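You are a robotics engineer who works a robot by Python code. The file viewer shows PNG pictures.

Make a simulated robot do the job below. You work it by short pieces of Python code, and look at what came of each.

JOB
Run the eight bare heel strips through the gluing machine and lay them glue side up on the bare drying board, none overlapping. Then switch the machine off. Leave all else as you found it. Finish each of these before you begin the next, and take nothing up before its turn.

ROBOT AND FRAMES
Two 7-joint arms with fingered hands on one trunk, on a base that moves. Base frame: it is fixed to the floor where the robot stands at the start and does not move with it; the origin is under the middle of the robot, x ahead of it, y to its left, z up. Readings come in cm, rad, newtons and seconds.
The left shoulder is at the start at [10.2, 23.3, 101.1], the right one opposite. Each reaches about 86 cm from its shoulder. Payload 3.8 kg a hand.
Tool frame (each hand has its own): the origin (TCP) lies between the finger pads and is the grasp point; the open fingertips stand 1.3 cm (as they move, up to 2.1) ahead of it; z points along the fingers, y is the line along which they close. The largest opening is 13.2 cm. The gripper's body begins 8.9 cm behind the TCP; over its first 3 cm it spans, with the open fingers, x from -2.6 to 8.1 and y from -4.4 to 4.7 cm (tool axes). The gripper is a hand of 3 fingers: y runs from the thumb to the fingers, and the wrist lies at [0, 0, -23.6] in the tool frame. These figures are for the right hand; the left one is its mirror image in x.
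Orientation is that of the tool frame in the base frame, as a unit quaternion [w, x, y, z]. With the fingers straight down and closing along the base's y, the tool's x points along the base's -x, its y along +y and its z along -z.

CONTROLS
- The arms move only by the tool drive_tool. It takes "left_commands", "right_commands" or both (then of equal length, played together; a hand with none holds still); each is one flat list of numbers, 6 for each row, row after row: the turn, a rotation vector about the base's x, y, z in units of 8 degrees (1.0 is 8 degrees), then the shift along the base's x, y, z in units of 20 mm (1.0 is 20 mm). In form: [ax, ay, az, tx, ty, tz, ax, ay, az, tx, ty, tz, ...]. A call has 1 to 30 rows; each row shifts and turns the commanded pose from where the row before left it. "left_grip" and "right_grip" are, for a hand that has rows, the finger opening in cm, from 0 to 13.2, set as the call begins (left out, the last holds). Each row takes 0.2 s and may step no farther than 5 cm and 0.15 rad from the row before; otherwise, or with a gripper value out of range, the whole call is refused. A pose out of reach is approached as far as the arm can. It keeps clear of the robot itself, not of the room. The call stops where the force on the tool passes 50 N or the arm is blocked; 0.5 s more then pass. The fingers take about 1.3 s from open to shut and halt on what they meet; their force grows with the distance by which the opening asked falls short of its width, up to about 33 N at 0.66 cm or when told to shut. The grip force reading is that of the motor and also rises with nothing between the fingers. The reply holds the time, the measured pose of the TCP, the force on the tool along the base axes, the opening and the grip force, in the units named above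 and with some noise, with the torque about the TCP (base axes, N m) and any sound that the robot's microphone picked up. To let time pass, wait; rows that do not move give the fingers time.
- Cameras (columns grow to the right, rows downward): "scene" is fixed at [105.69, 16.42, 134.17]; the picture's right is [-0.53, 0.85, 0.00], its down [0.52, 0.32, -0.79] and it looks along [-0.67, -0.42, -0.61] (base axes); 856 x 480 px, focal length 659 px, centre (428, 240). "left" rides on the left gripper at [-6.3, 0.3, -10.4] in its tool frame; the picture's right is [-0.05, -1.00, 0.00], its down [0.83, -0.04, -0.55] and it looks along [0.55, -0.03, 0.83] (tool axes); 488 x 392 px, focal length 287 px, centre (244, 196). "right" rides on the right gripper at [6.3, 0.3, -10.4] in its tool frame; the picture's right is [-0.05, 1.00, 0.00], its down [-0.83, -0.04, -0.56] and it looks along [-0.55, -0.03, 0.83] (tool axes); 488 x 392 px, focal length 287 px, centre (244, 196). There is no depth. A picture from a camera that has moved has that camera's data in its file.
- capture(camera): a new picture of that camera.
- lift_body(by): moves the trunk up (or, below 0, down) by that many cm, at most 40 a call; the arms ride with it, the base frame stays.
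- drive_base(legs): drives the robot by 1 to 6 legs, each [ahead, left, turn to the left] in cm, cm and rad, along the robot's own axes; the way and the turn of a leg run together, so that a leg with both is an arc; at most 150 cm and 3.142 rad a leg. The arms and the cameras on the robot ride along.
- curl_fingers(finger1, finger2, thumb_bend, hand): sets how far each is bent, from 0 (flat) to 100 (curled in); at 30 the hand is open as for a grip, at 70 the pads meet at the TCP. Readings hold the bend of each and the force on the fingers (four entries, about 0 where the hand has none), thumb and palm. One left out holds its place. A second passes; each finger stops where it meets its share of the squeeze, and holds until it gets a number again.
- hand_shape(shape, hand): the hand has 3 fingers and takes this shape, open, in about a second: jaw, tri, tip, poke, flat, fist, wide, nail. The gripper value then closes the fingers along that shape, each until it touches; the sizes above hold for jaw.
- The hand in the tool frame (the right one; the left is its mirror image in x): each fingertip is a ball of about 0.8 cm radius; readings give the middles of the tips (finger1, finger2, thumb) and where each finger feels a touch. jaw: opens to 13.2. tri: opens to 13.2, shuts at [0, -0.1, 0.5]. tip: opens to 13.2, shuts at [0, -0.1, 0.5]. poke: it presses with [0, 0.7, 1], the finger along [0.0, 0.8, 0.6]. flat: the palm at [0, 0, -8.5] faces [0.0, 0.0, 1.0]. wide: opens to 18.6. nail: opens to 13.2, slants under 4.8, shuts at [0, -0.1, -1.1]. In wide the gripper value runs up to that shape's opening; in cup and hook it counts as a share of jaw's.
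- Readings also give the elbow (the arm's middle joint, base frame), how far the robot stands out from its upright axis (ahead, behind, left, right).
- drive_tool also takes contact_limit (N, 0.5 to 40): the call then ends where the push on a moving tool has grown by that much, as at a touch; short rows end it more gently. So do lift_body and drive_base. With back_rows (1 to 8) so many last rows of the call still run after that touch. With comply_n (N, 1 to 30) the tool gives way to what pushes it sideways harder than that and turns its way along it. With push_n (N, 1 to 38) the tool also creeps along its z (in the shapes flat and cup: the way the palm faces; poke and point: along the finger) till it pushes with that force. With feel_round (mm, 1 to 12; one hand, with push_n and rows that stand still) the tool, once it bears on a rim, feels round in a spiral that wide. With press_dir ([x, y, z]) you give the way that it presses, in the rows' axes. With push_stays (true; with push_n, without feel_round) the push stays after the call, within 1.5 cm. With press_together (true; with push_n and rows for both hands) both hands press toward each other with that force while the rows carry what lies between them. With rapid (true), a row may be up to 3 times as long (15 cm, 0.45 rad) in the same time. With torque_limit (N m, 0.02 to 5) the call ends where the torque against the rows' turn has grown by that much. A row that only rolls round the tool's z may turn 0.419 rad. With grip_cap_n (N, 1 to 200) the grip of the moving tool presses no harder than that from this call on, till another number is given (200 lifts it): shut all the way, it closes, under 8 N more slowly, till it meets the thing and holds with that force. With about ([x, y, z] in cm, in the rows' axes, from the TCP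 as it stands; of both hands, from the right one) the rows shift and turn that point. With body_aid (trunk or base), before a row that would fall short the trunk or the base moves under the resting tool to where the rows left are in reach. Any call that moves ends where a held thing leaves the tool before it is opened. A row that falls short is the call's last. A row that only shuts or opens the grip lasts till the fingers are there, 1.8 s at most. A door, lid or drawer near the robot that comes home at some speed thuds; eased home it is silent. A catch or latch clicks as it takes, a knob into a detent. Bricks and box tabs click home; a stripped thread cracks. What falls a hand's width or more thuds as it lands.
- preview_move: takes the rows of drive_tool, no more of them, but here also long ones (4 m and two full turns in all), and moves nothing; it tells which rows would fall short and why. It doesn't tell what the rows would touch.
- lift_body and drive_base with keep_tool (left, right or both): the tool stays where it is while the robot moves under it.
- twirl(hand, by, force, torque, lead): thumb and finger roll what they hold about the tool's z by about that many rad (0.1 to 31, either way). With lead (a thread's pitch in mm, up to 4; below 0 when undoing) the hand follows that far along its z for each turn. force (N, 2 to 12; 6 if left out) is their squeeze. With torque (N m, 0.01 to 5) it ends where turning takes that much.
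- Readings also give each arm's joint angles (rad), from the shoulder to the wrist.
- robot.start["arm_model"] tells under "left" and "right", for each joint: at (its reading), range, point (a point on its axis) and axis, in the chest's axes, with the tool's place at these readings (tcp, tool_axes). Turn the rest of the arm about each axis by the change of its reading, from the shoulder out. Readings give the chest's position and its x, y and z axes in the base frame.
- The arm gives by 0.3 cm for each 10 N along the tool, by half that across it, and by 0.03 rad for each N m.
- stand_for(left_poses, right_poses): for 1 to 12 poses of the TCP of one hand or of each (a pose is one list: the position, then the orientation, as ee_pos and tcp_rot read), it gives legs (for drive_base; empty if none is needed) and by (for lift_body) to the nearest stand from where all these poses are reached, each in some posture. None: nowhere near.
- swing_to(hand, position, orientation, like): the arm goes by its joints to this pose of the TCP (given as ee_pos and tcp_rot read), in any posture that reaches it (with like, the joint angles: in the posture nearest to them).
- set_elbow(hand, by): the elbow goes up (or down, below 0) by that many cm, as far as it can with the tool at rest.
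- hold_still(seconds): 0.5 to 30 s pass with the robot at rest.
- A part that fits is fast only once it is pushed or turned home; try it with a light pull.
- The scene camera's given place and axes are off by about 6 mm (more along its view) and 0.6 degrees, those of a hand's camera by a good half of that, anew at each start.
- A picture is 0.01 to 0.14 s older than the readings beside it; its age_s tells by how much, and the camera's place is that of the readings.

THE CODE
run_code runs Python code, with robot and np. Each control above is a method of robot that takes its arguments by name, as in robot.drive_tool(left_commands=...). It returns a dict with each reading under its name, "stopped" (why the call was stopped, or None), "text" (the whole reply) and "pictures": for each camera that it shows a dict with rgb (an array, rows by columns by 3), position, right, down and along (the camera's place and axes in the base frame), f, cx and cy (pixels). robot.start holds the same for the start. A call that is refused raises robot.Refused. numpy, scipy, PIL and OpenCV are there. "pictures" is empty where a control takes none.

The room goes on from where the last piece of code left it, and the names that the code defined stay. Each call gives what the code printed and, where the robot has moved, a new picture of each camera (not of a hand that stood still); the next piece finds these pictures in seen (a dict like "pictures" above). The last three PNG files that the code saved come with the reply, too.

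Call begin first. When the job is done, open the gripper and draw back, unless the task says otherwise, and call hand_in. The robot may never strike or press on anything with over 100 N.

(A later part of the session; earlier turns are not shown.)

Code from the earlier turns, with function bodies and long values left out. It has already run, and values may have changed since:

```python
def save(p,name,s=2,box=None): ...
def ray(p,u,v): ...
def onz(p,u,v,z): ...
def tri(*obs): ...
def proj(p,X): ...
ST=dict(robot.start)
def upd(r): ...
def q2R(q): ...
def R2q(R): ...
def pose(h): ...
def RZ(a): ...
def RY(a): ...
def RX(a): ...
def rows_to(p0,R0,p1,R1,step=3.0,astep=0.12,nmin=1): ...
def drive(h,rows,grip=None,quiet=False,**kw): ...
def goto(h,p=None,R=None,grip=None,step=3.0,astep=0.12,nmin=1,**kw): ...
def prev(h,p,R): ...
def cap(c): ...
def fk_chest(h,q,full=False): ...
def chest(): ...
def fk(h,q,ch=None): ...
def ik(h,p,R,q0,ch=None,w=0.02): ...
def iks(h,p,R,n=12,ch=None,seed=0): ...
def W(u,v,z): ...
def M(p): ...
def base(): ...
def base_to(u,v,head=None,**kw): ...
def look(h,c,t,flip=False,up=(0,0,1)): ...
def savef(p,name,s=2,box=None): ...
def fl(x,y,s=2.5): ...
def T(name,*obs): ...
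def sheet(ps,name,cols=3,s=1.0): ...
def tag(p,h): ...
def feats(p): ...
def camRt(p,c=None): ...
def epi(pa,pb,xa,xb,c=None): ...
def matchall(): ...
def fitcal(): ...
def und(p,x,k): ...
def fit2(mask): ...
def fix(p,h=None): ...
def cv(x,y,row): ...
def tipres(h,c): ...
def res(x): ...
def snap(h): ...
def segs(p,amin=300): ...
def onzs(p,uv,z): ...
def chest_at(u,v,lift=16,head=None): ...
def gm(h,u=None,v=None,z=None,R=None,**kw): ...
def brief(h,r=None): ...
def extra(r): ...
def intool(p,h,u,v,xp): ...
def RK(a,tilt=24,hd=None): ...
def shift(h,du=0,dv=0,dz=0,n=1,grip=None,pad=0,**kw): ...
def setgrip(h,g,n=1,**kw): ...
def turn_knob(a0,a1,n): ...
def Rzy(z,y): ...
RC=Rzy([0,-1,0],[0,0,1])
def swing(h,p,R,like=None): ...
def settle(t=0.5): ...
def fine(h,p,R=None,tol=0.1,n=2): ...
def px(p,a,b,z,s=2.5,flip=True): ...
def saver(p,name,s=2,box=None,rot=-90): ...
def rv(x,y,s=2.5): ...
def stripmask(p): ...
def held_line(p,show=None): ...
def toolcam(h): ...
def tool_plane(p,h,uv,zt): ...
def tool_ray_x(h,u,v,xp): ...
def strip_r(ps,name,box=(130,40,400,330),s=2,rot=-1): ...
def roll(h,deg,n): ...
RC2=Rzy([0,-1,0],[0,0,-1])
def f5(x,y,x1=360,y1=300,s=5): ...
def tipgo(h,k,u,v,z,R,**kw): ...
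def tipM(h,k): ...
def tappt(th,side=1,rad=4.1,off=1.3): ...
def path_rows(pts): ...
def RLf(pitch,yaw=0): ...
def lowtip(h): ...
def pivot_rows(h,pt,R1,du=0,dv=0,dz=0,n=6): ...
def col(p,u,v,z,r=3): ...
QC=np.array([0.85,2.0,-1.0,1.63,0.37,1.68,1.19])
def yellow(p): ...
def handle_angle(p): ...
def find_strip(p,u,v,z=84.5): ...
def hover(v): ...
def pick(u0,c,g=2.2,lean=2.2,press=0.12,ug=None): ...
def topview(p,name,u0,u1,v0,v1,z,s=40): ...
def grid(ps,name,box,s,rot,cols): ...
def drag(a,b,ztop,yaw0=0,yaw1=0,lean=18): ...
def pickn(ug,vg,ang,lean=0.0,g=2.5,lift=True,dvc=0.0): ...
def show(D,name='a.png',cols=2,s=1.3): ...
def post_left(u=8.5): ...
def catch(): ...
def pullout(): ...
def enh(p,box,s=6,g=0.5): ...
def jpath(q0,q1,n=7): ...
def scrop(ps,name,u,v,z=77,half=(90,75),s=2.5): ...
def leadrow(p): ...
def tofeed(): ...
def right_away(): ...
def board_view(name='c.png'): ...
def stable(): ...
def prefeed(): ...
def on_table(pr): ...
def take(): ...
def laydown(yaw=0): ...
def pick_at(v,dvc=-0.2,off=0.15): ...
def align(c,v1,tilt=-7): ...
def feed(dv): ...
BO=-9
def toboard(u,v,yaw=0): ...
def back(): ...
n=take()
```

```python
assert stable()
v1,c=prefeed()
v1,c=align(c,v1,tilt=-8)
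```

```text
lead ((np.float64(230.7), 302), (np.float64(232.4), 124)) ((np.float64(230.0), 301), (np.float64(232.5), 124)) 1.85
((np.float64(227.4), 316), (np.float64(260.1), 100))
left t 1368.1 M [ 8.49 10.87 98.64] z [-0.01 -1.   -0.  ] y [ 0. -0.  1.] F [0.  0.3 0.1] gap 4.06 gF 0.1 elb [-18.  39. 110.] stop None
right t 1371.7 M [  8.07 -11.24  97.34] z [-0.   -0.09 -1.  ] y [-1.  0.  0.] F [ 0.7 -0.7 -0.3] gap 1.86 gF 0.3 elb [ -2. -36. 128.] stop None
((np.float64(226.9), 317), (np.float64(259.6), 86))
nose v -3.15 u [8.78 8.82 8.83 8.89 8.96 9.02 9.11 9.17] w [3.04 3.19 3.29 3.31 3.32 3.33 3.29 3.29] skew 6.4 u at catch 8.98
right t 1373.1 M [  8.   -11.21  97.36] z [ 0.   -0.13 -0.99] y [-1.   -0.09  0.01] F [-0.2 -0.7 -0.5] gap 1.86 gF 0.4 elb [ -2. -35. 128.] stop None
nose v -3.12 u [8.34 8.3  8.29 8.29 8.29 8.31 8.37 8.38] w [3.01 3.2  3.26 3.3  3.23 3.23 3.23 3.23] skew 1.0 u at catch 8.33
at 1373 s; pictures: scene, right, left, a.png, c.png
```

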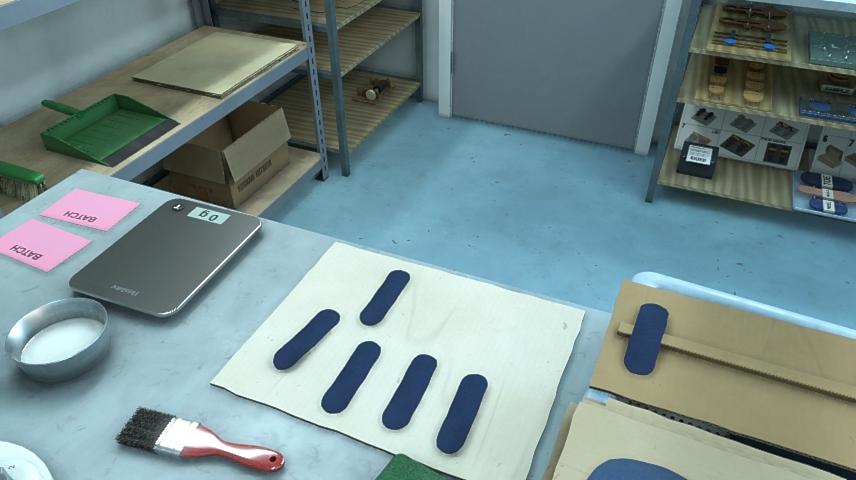

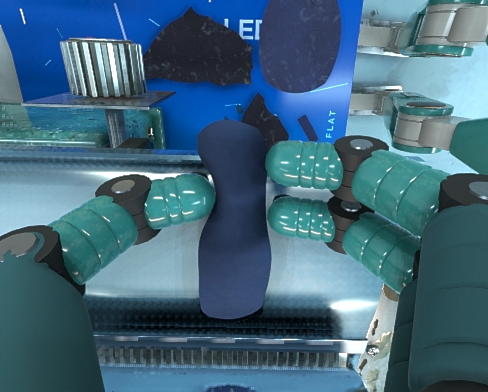

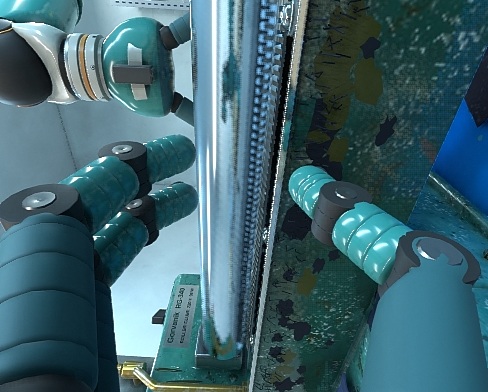

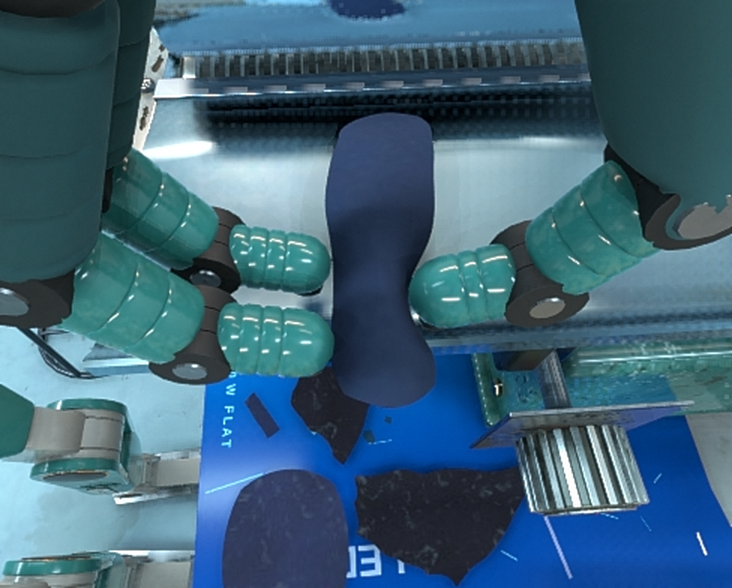

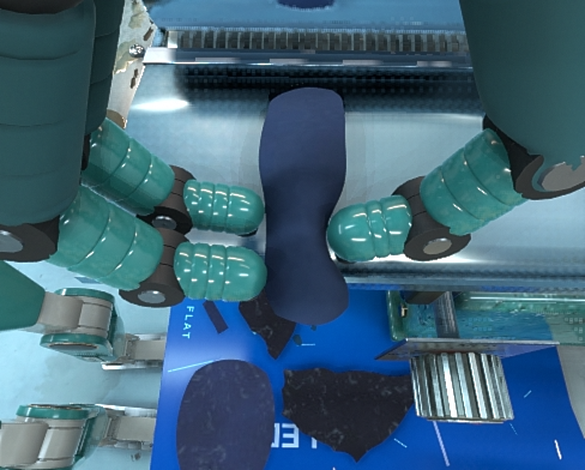

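```python
feed(min(1.9-v1,-6.0-M(pose('right')[0])[1]))
```

```text
right t 1376.6 M [ 8.08 -6.13 97.43] z [ 0.   -0.13 -0.99] y [-1.   -0.09  0.01] F [-0.7 -0.4  0.5] gap 1.86 gF 0.9 elb [ -2. -30. 127.] stop None
at 1379 s; pictures: scene, right, a.png, b.png
```

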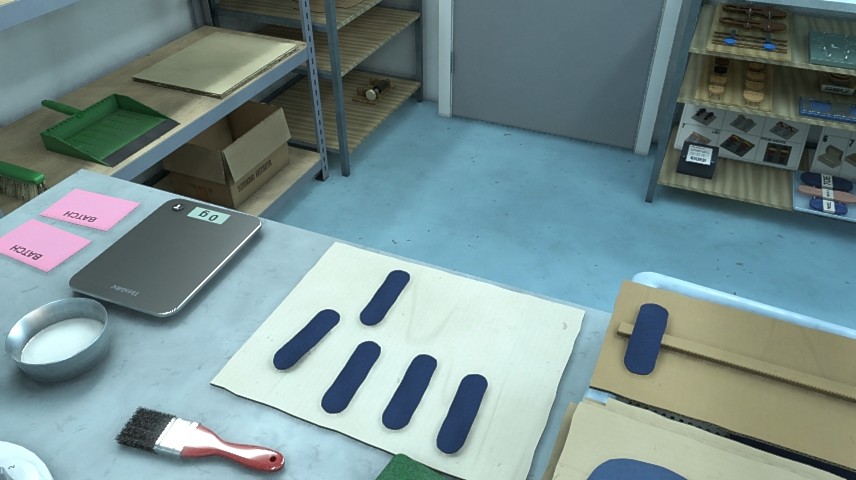

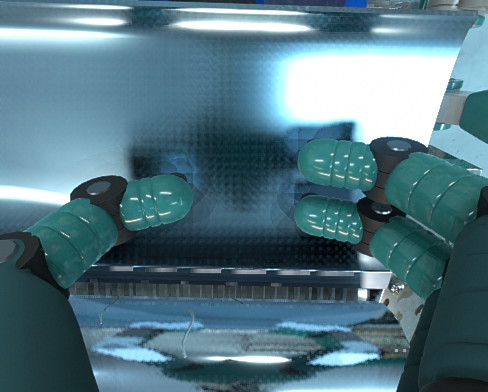

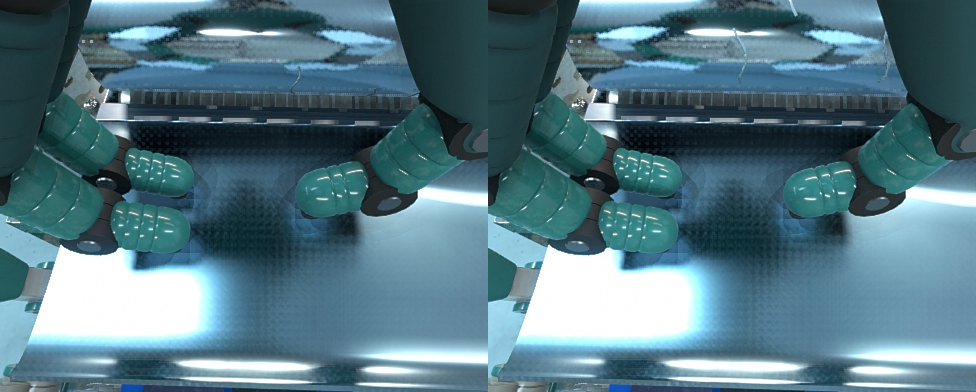

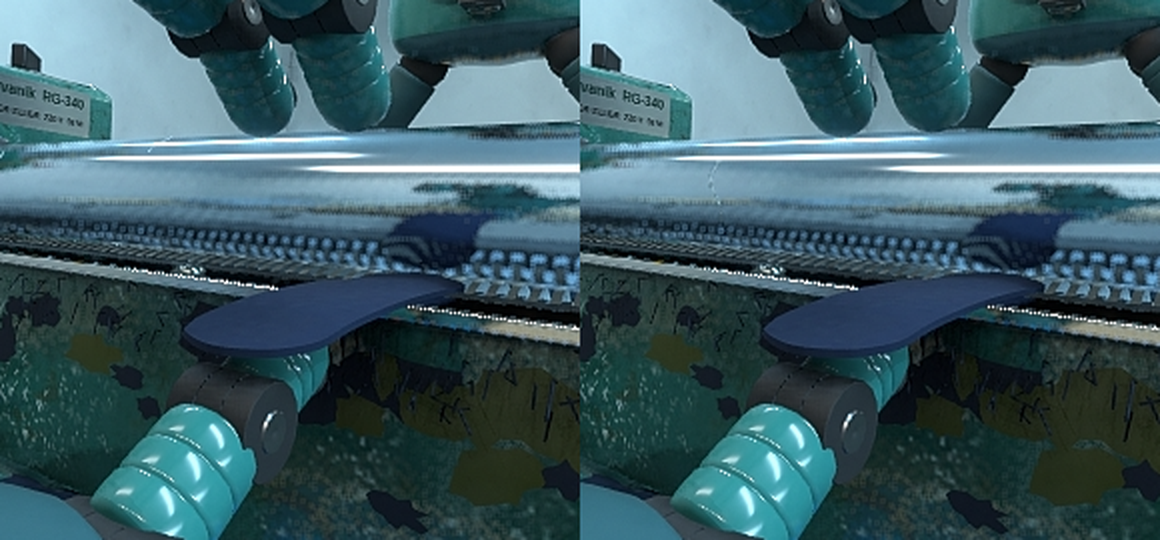

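```python
n=take()
assert n>300
sc,p=toboard(6.6,-88.0,0)
```

```text
left t 1385.5 M [ 8.45 10.79 97.4 ] z [-0.01 -1.   -0.  ] y [ 0. -0.  1.] F [ 0.1 -0.5 -0.2] gap 0.0 gF 5.7 elb [-18.  40. 110.] stop None
[0.1, 0.1, 0.1, 0.1, 0.0, 0.1]
right t 1391.8 M [ -3.94 -34.09 113.98] z [-0.01 -0.   -1.  ] y [-0.  1. -0.] F [-0.4 -0.   1.2] gap 3.69 gF 0.0 elb [-20. -59. 136.] stop None
left t 1400.0 M [  8.14  14.03 112.02] z [-0. -1.  0.] y [-0. -0. -1.] F [-0.3  0.1  0.3] gap 0.0 gF 5.1 elb [-21.  40. 107.] stop None
[0.709, 1.194, -0.22, 1.464, -0.382, 1.4, -1.36]
strip px 912
base [-52.08 -98.93   0.  ] 0.123 stop None t 1408.7
left t 1413.8 M [  7.02 -87.77  87.94] z [ 0.74 -0.01 -0.67] y [-0.67  0.01 -0.74] F [-0.  -0.2  0. ] gap 0.0 gF 4.8 elb [-17. -68. 126.] stop None
[1.995, 0.744, -2.175, 1.881, 0.553, -0.956, -0.953]
at 1416 s; pictures: scene, right, left, c.png, a.png, b.png
```

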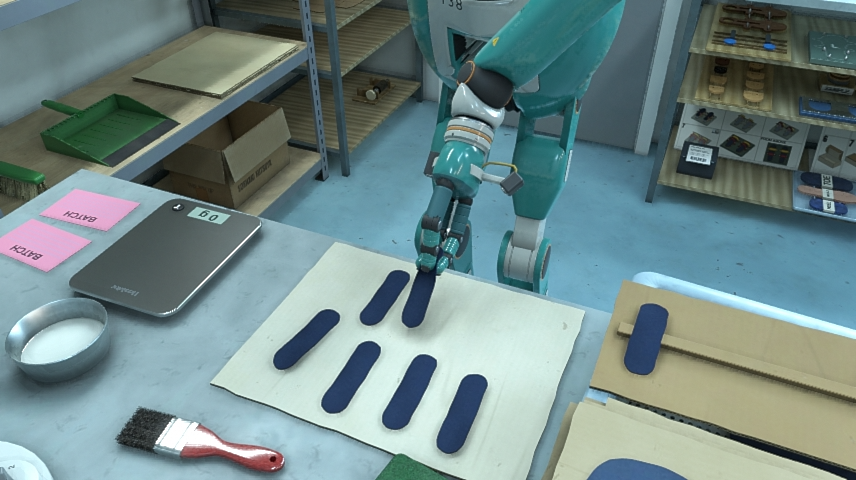

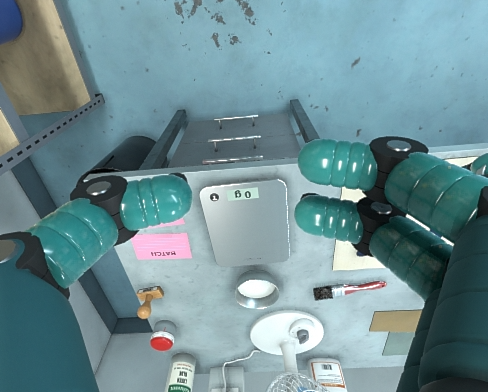

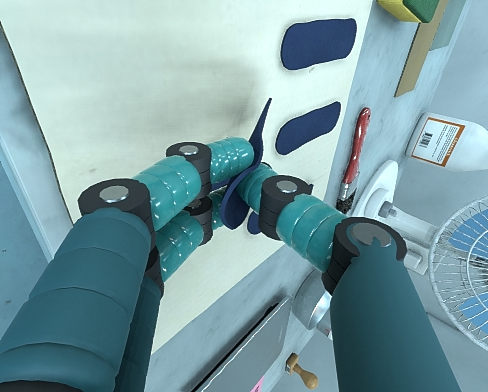

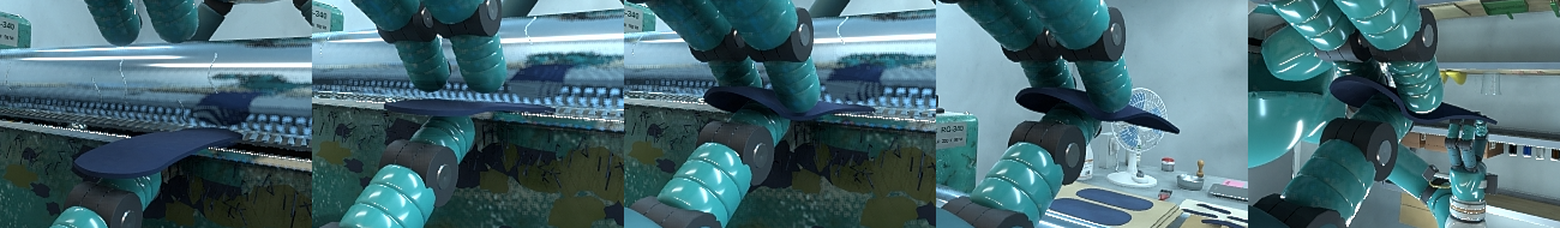

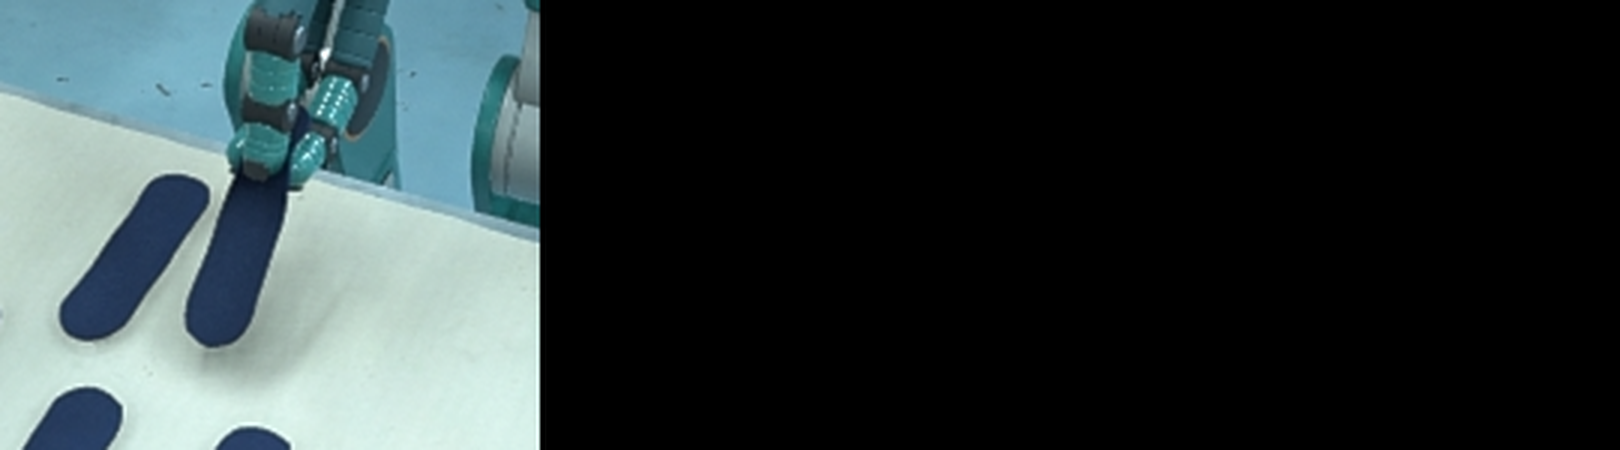

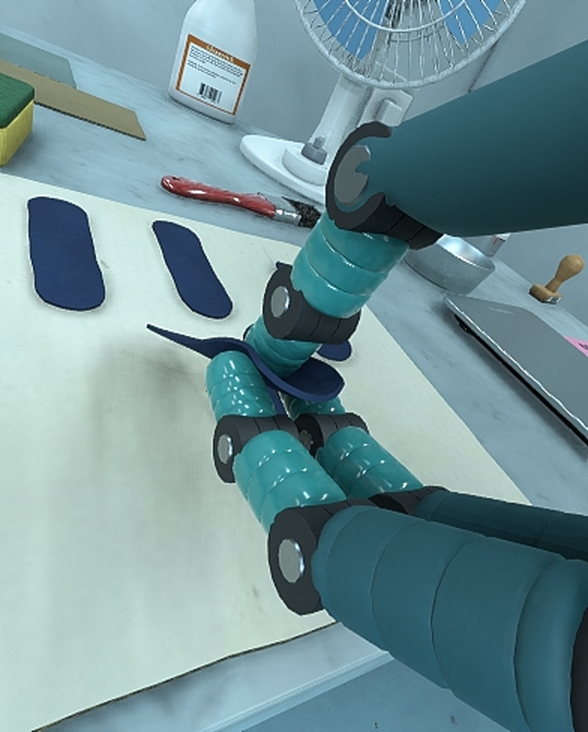

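```python
brief('left')
S=laydown(0)
```

```text
left t 1415.2 M [  7.18 -88.25  82.31] z [ 0.74  0.   -0.67] y [-0.67 -0.   -0.74] F [-0.3 -0.3  0.2] gap 0.0 gF 4.6 elb [-15. -70. 121.] stop None
left t 1420.4 M [  6.45 -87.97  78.3 ] z [ 0.74  0.   -0.67] y [-0.67 -0.   -0.74] F [ 0.2  0.1 -0.5] gap 0.0 gF 4.8 elb [-15. -70. 117.] stop None
[array([  5.8 , -86.89,  77.34]), array([  5.88, -89.37,  77.31]), array([  9.95, -88.1 ,  78.04])]
left t 1425.9 M [  6.87 -87.96  78.77] z [ 0.14  0.   -0.99] y [-0.99 -0.   -0.14] F [-0.3  0.6 -0.1] gap 7.41 gF 0.1 elb [-15. -71. 118.] stop None
at 1427 s; pictures: scene, left, a.png
```

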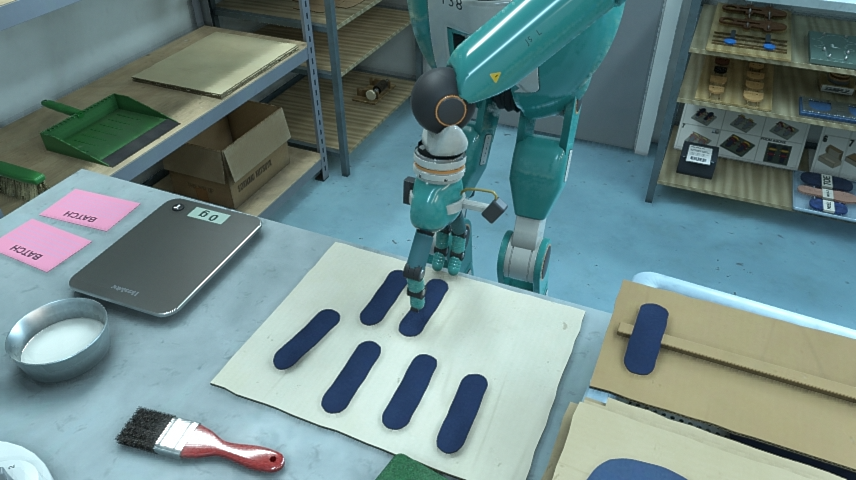

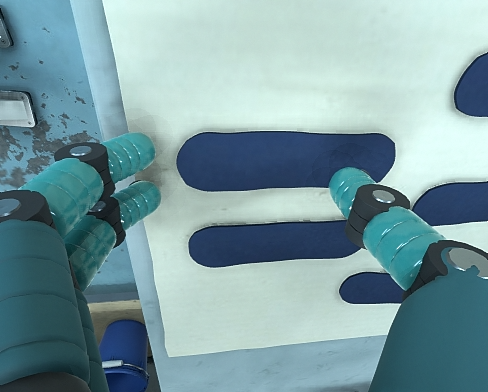

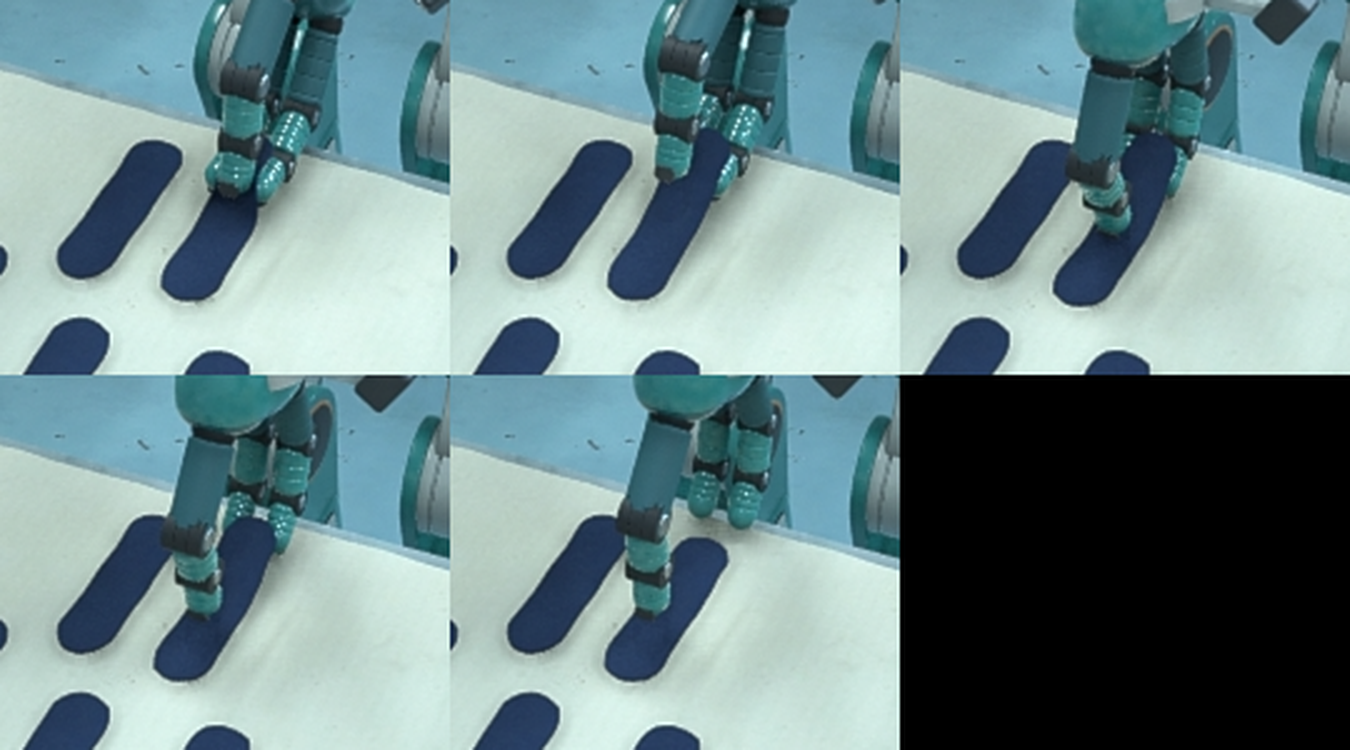

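```python
back()
pick_at(-61.5,dvc=0.0,off=0.1)
```

```text
left t 1436.5 M [ -6.81 -68.01 112.97] z [-0. -1.  0.] y [-0.  0.  1.] F [0.4 0.7 0. ] gap 3.95 gF 0.0 elb [-36. -45. 119.] stop None
   q [1.051, 1.613, -1.016, 1.408, 0.168, 1.496, 1.346]
base [-37.15 -14.42   0.  ] 0.149 stop None t 1444.5
on board: u 4.5..15.3 v -94.4..-91.5
on board: u 4.0..15.0 v -89.0..-86.1
on board: u 15.0..25.8 v -100.1..-96.3
on board: u 17.7..28.7 v -91.8..-88.8
on board: u 17.0..27.8 v -84.9..-81.8
on board: u 17.3..28.1 v -78.6..-75.5
strip u 6.04 16.64 v@8.3 -61.37 ang -1.9 w 2.72 2.87
8.939484334209865 -61.2908608163814 -1.9165452426074043
right t 1454.2 M [  8.83 -61.18  85.92] z [-0. -0. -1.] y [ 0.03  1.   -0.  ] F [0.6 0.1 0.4] gap 3.8 gF 0.0 elb [-16. -65. 125.] stop None
   >> stopped in row 10 (right hand): the force on the tool changed by as much as was asked; the commanded pose now lies on the row's line, as far along as the tool got
right t 1458.1 M [  8.82 -61.12  83.73] z [-0. -0. -1.] y [ 0.03  1.   -0.  ] F [ 0.5 -0.1  0.2] gap 3.79 gF 0.1 elb [-16. -65. 124.] stop stopped in row 10 (right hand): the force on the tool changed by as much as was asked; the commanded pose now lies on the row's line, as far along as the tool got
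right t 1458.7 M [  8.82 -61.13  83.73] z [-0. -0. -1.] y [ 0.03  1.   -0.  ] F [0.7 0.2 0. ] gap 3.79 gF 0.1 elb [-16. -65. 124.] stop None
[0.1, 0.2, 0.0, 0.0, 0.0, 0.0] [array([  7.66, -58.36,  84.85]), array([ 10.03, -58.44,  84.84]), array([  8.8 , -63.96,  84.9 ])]
right t 1460.8 M [  8.83 -61.12  83.72] z [-0. -0. -1.] y [ 0.03  1.   -0.  ] F [-0.2 -0.4 -0.2] gap 2.1 gF 0.8 elb [-16. -65. 124.] stop None
[0.0, 0.0, 0.0, 0.0, 0.0, 0.0] [array([  7.63, -59.36,  84.74]), array([ 10.09, -59.42,  84.83]), array([  8.73, -63.21,  84.93])]
right t 1462.7 M [  8.87 -61.25  86.47] z [-0. -0. -1.] y [ 0.03  1.   -0.  ] F [-0.   0.7 -0.3] gap 1.97 gF 0.3 elb [-16. -65. 125.] stop None
((np.float64(228.4), 304), (np.float64(236.6), 124))
at 1463 s; pictures: scene, right, left, c.png, b.png, a.png
```

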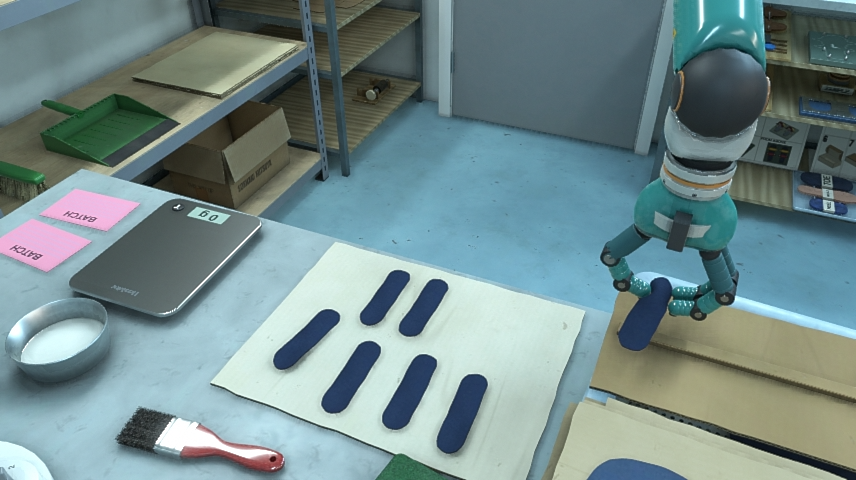

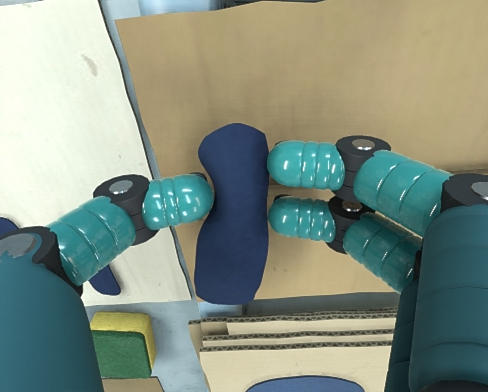

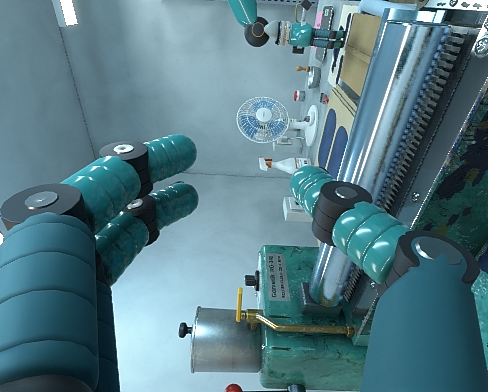

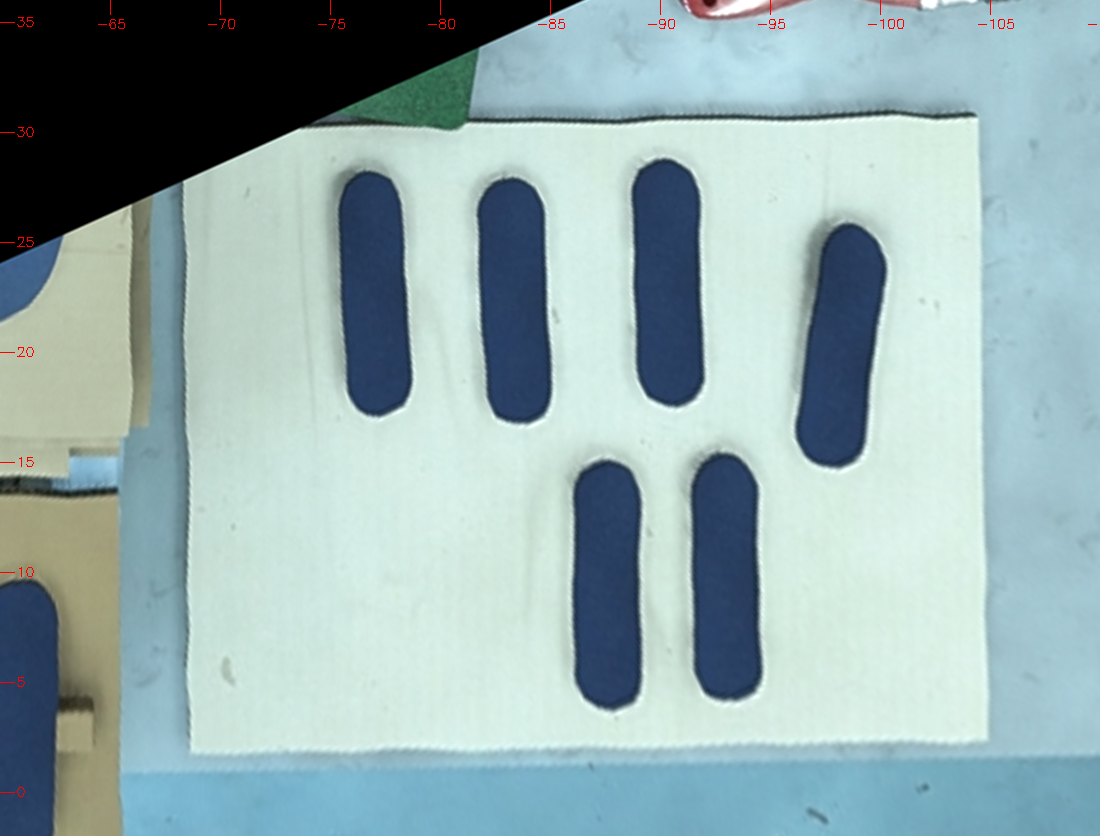

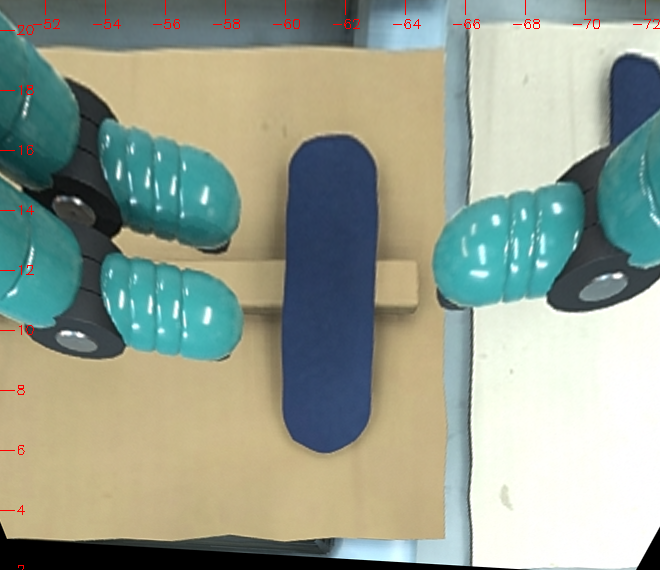

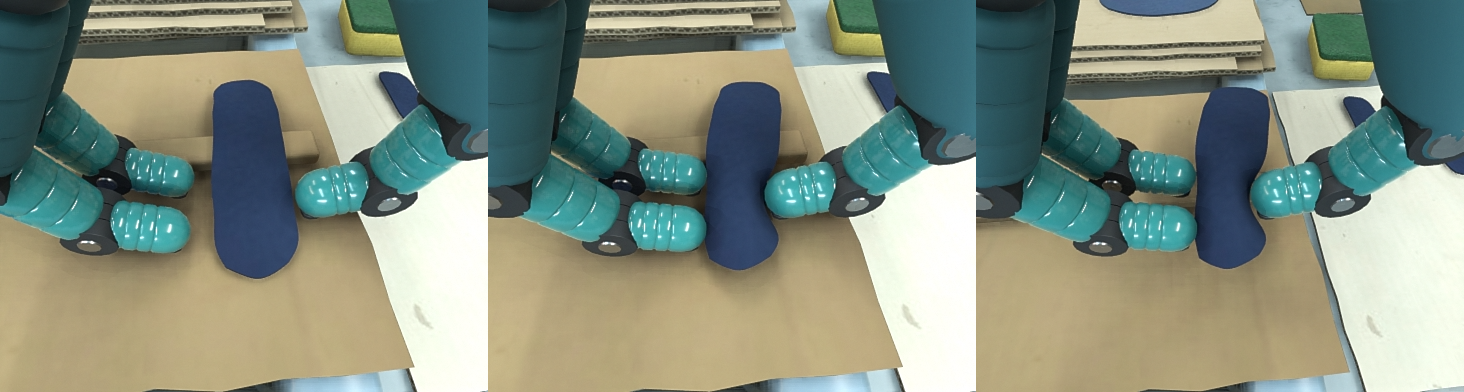

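```python
assert stable()
v1,c=prefeed()
v1,c=align(c,v1,tilt=-8)
```

```text
lead ((np.float64(228.4), 304), (np.float64(236.6), 124)) ((np.float64(226.9), 302), (np.float64(236.6), 124)) 1.97
((np.float64(224.3), 318), (np.float64(258.4), 100))
left t 1478.5 M [ 8.48 10.91 98.56] z [ 0. -1.  0.] y [-0.  0.  1.] F [ 0.3 -0.2 -0.4] gap 3.95 gF 0.1 elb [-19.  37. 111.] stop None
right t 1482.3 M [  8.24 -11.2   97.23] z [-0.   -0.08 -1.  ] y [-1.  0.  0.] F [-0.3  0.4 -0.6] gap 1.97 gF 0.7 elb [ -2. -36. 128.] stop None
((np.float64(224.4), 320), (np.float64(260.8), 86))
nose v -3.0 u [8.94 9.01 9.05 9.11 9.18 9.26 9.35 9.45] w [3.1  3.21 3.27 3.28 3.3  3.35 3.31 3.36] skew 8.1 u at catch 9.2
right t 1483.9 M [  8.19 -11.21  97.26] z [ 0.   -0.14 -0.99] y [-0.99 -0.12  0.01] F [0.8 0.3 1.1] gap 1.97 gF 1.2 elb [ -2. -35. 128.] stop None
nose v -2.98 u [8.3  8.32 8.29 8.29 8.28 8.3  8.33 8.38] w [3.03 3.17 3.22 3.23 3.23 3.19 3.22 3.24] skew 0.8 u at catch 8.32
at 1484 s; pictures: scene, right, left, a.png, c.png
```

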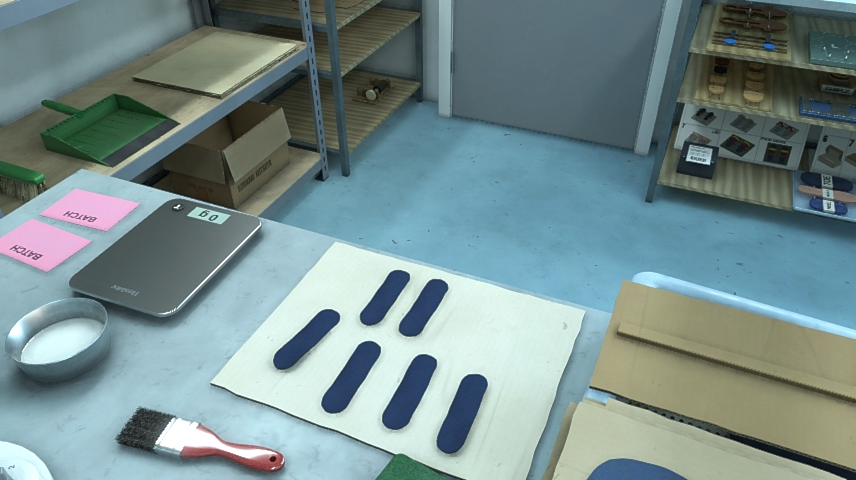

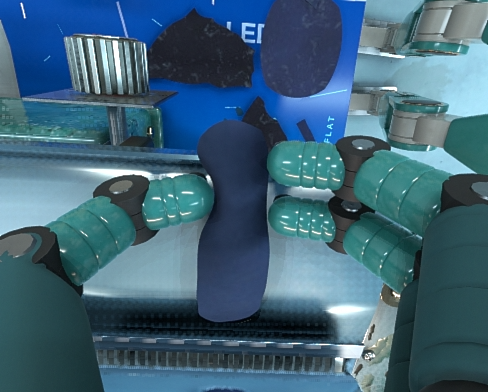

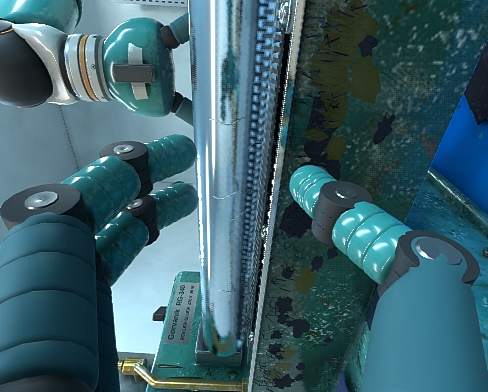

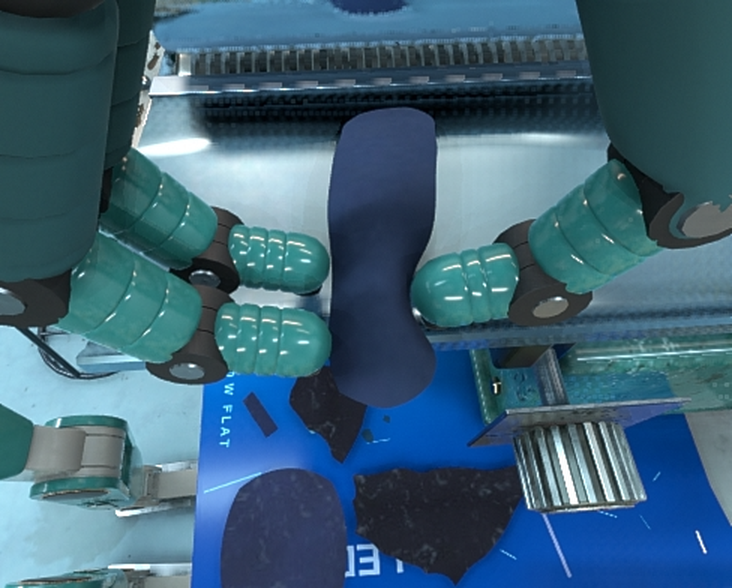

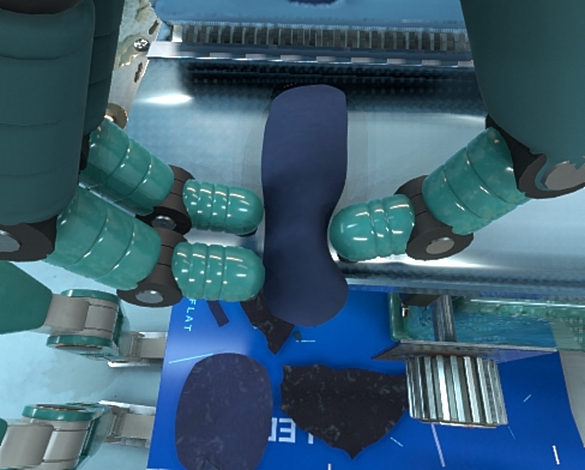

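```python
feed(min(1.9-v1,-6.0-M(pose('right')[0])[1]))
```

```text
right t 1487.4 M [ 8.14 -6.34 97.33] z [-0.   -0.14 -0.99] y [-0.99 -0.13  0.02] F [-0.4  0.7  0. ] gap 1.97 gF 0.5 elb [ -2. -30. 127.] stop None
at 1490 s; pictures: scene, right, a.png, b.png
```

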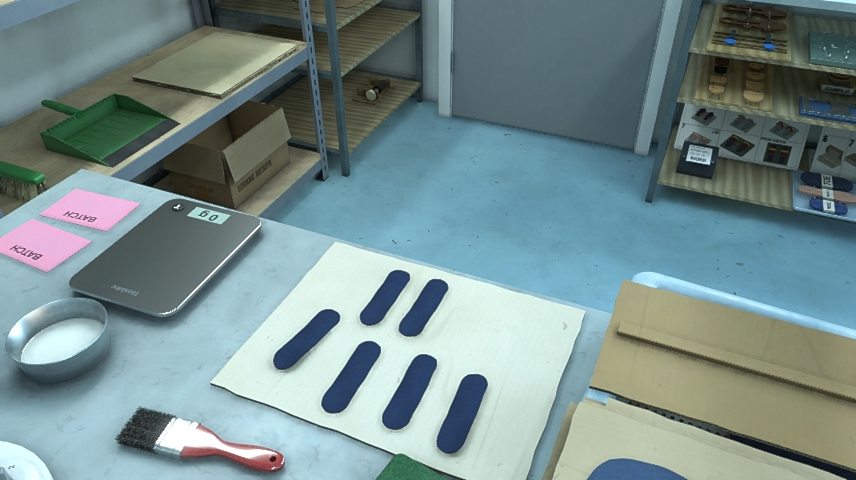

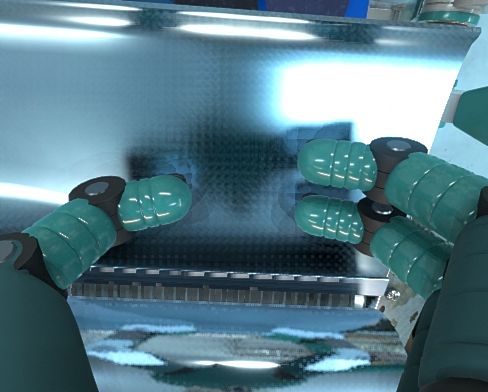

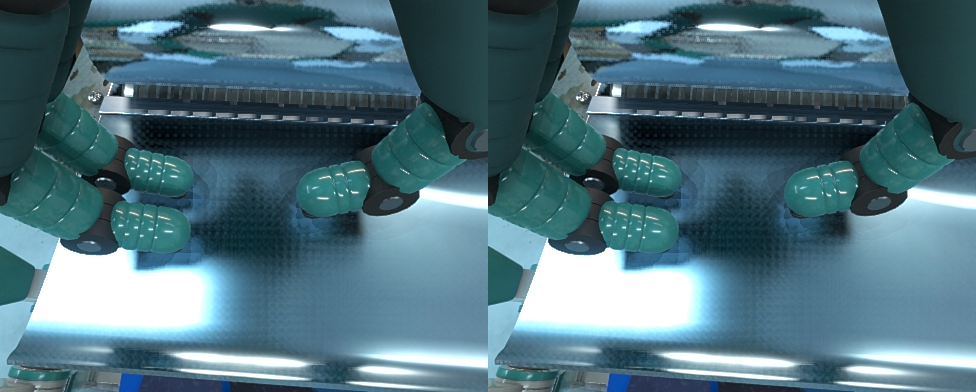

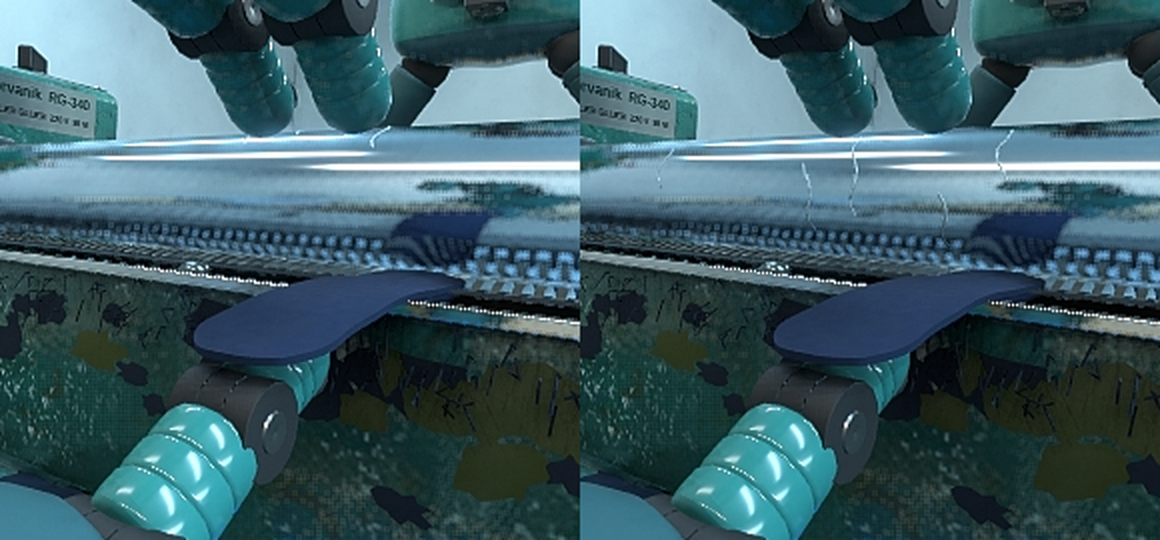

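```python
n=take()
assert n>300
sc,p=toboard(6.5,-82.6,0)
```

```text
left t 1496.2 M [ 8.3  10.78 97.13] z [ 0. -1.  0.] y [-0.  0.  1.] F [-0.2 -0.5 -0.5] gap 0.02 gF 5.2 elb [-19.  38. 110.] stop None
[0.0, 0.1, 0.0, 0.0, 0.0, 0.0]
right t 1502.9 M [ -3.8  -33.86 114.16] z [ 0.  0. -1.] y [0.01 1.   0.  ] F [-0.5 -0.1 -0.4] gap 3.71 gF 0.0 elb [-19. -60. 138.] stop None
left t 1510.7 M [  8.11  14.18 112.15] z [ 0.01 -1.    0.01] y [ 0.01 -0.01 -1.  ] F [-0.   0.5  0.3] gap 0.02 gF 5.2 elb [-22.  39. 109.] stop None
[0.698, 1.264, -0.29, 1.419, -0.29, 1.44, -1.445]
strip px 803
base [-52.04 -98.5    0.  ] 0.129 stop None t 1519.2
left t 1524.1 M [  7.28 -82.53  87.84] z [ 0.74 -0.   -0.67] y [-0.67  0.   -0.74] F [-0.6 -0.5  0. ] gap 0.02 gF 5.8 elb [-18. -64. 126.] stop None
[1.977, 0.84, -2.213, 1.904, 0.49, -0.894, -0.969]
at 1526 s; pictures: scene, right, left, c.png, a.png, b.png
```

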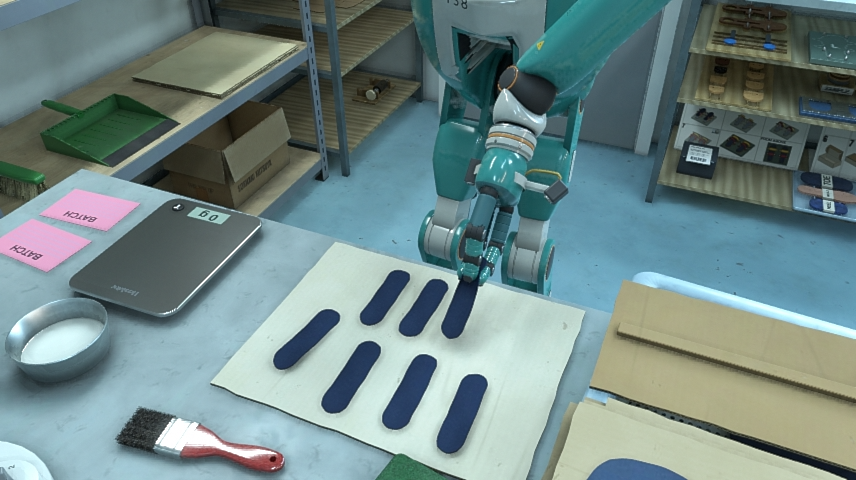

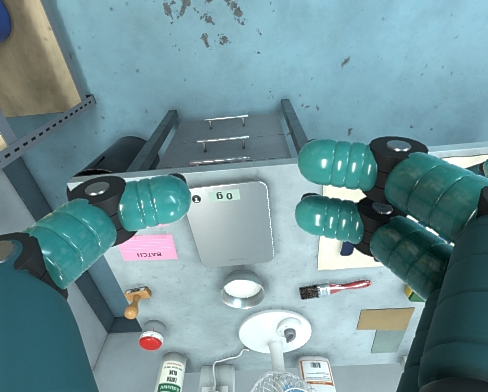

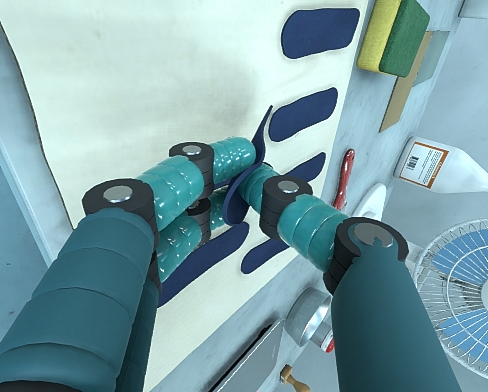

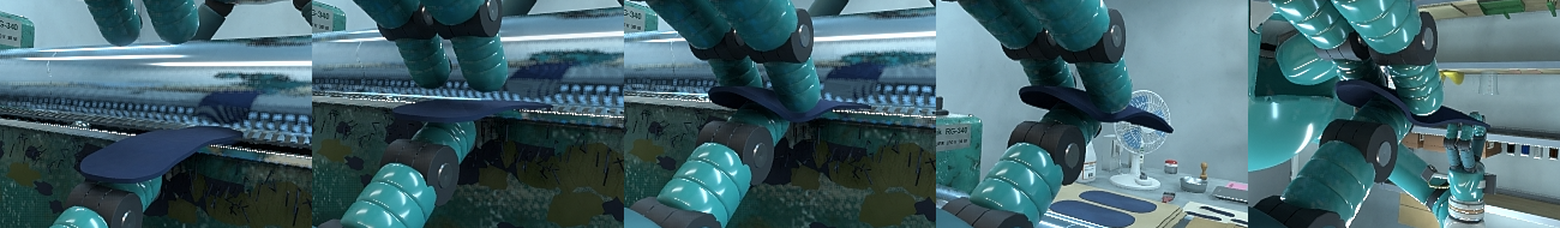

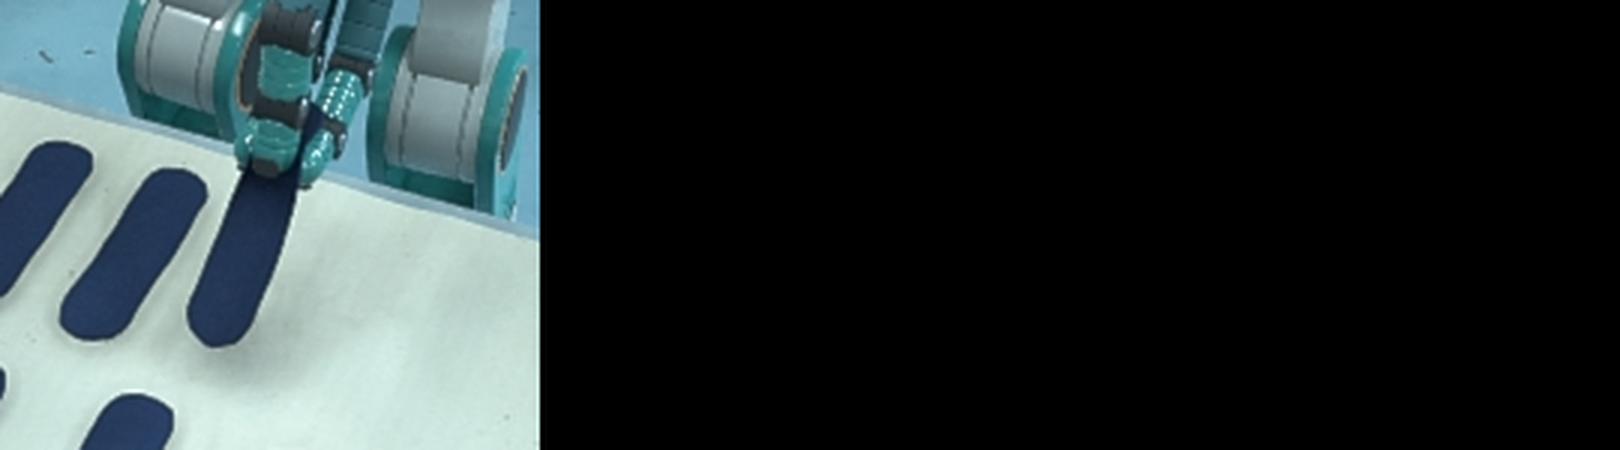

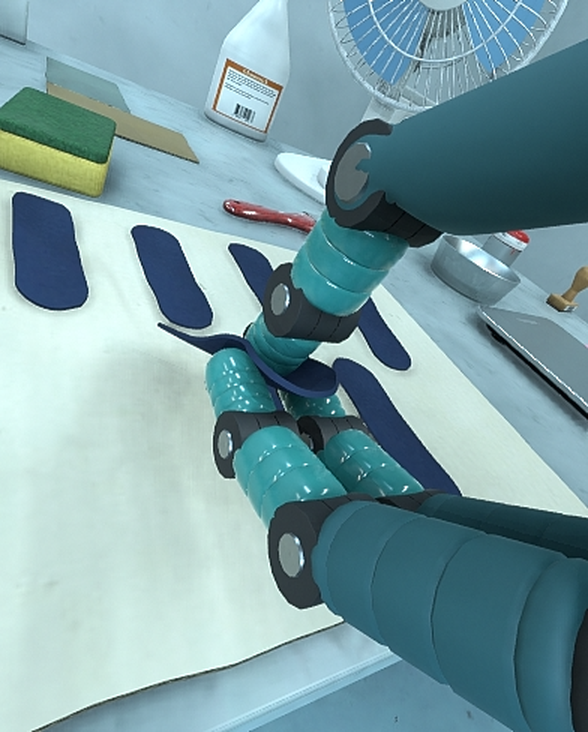

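```python
brief('left')
S=laydown(0)
```

```text
left t 1525.5 M [  7.23 -82.56  82.64] z [ 0.75  0.   -0.67] y [-0.67 -0.01 -0.75] F [0.1 0.3 0. ] gap 0.02 gF 5.2 elb [-17. -65. 121.] stop None
left t 1530.6 M [  6.18 -82.6   78.43] z [ 0.75  0.   -0.67] y [-0.67 -0.01 -0.75] F [ 0.   0.3 -0.7] gap 0.02 gF 5.0 elb [-17. -65. 118.] stop None
[array([  5.73, -81.45,  77.45]), array([  5.77, -83.79,  77.42]), array([ 10.02, -82.61,  78.15])]
left t 1536.0 M [  6.99 -82.63  78.77] z [ 0.14  0.   -0.99] y [-0.99 -0.   -0.14] F [-0.1 -0.8  0.2] gap 7.43 gF 0.0 elb [-16. -67. 119.] stop None
at 1537 s; pictures: scene, left, a.png
```

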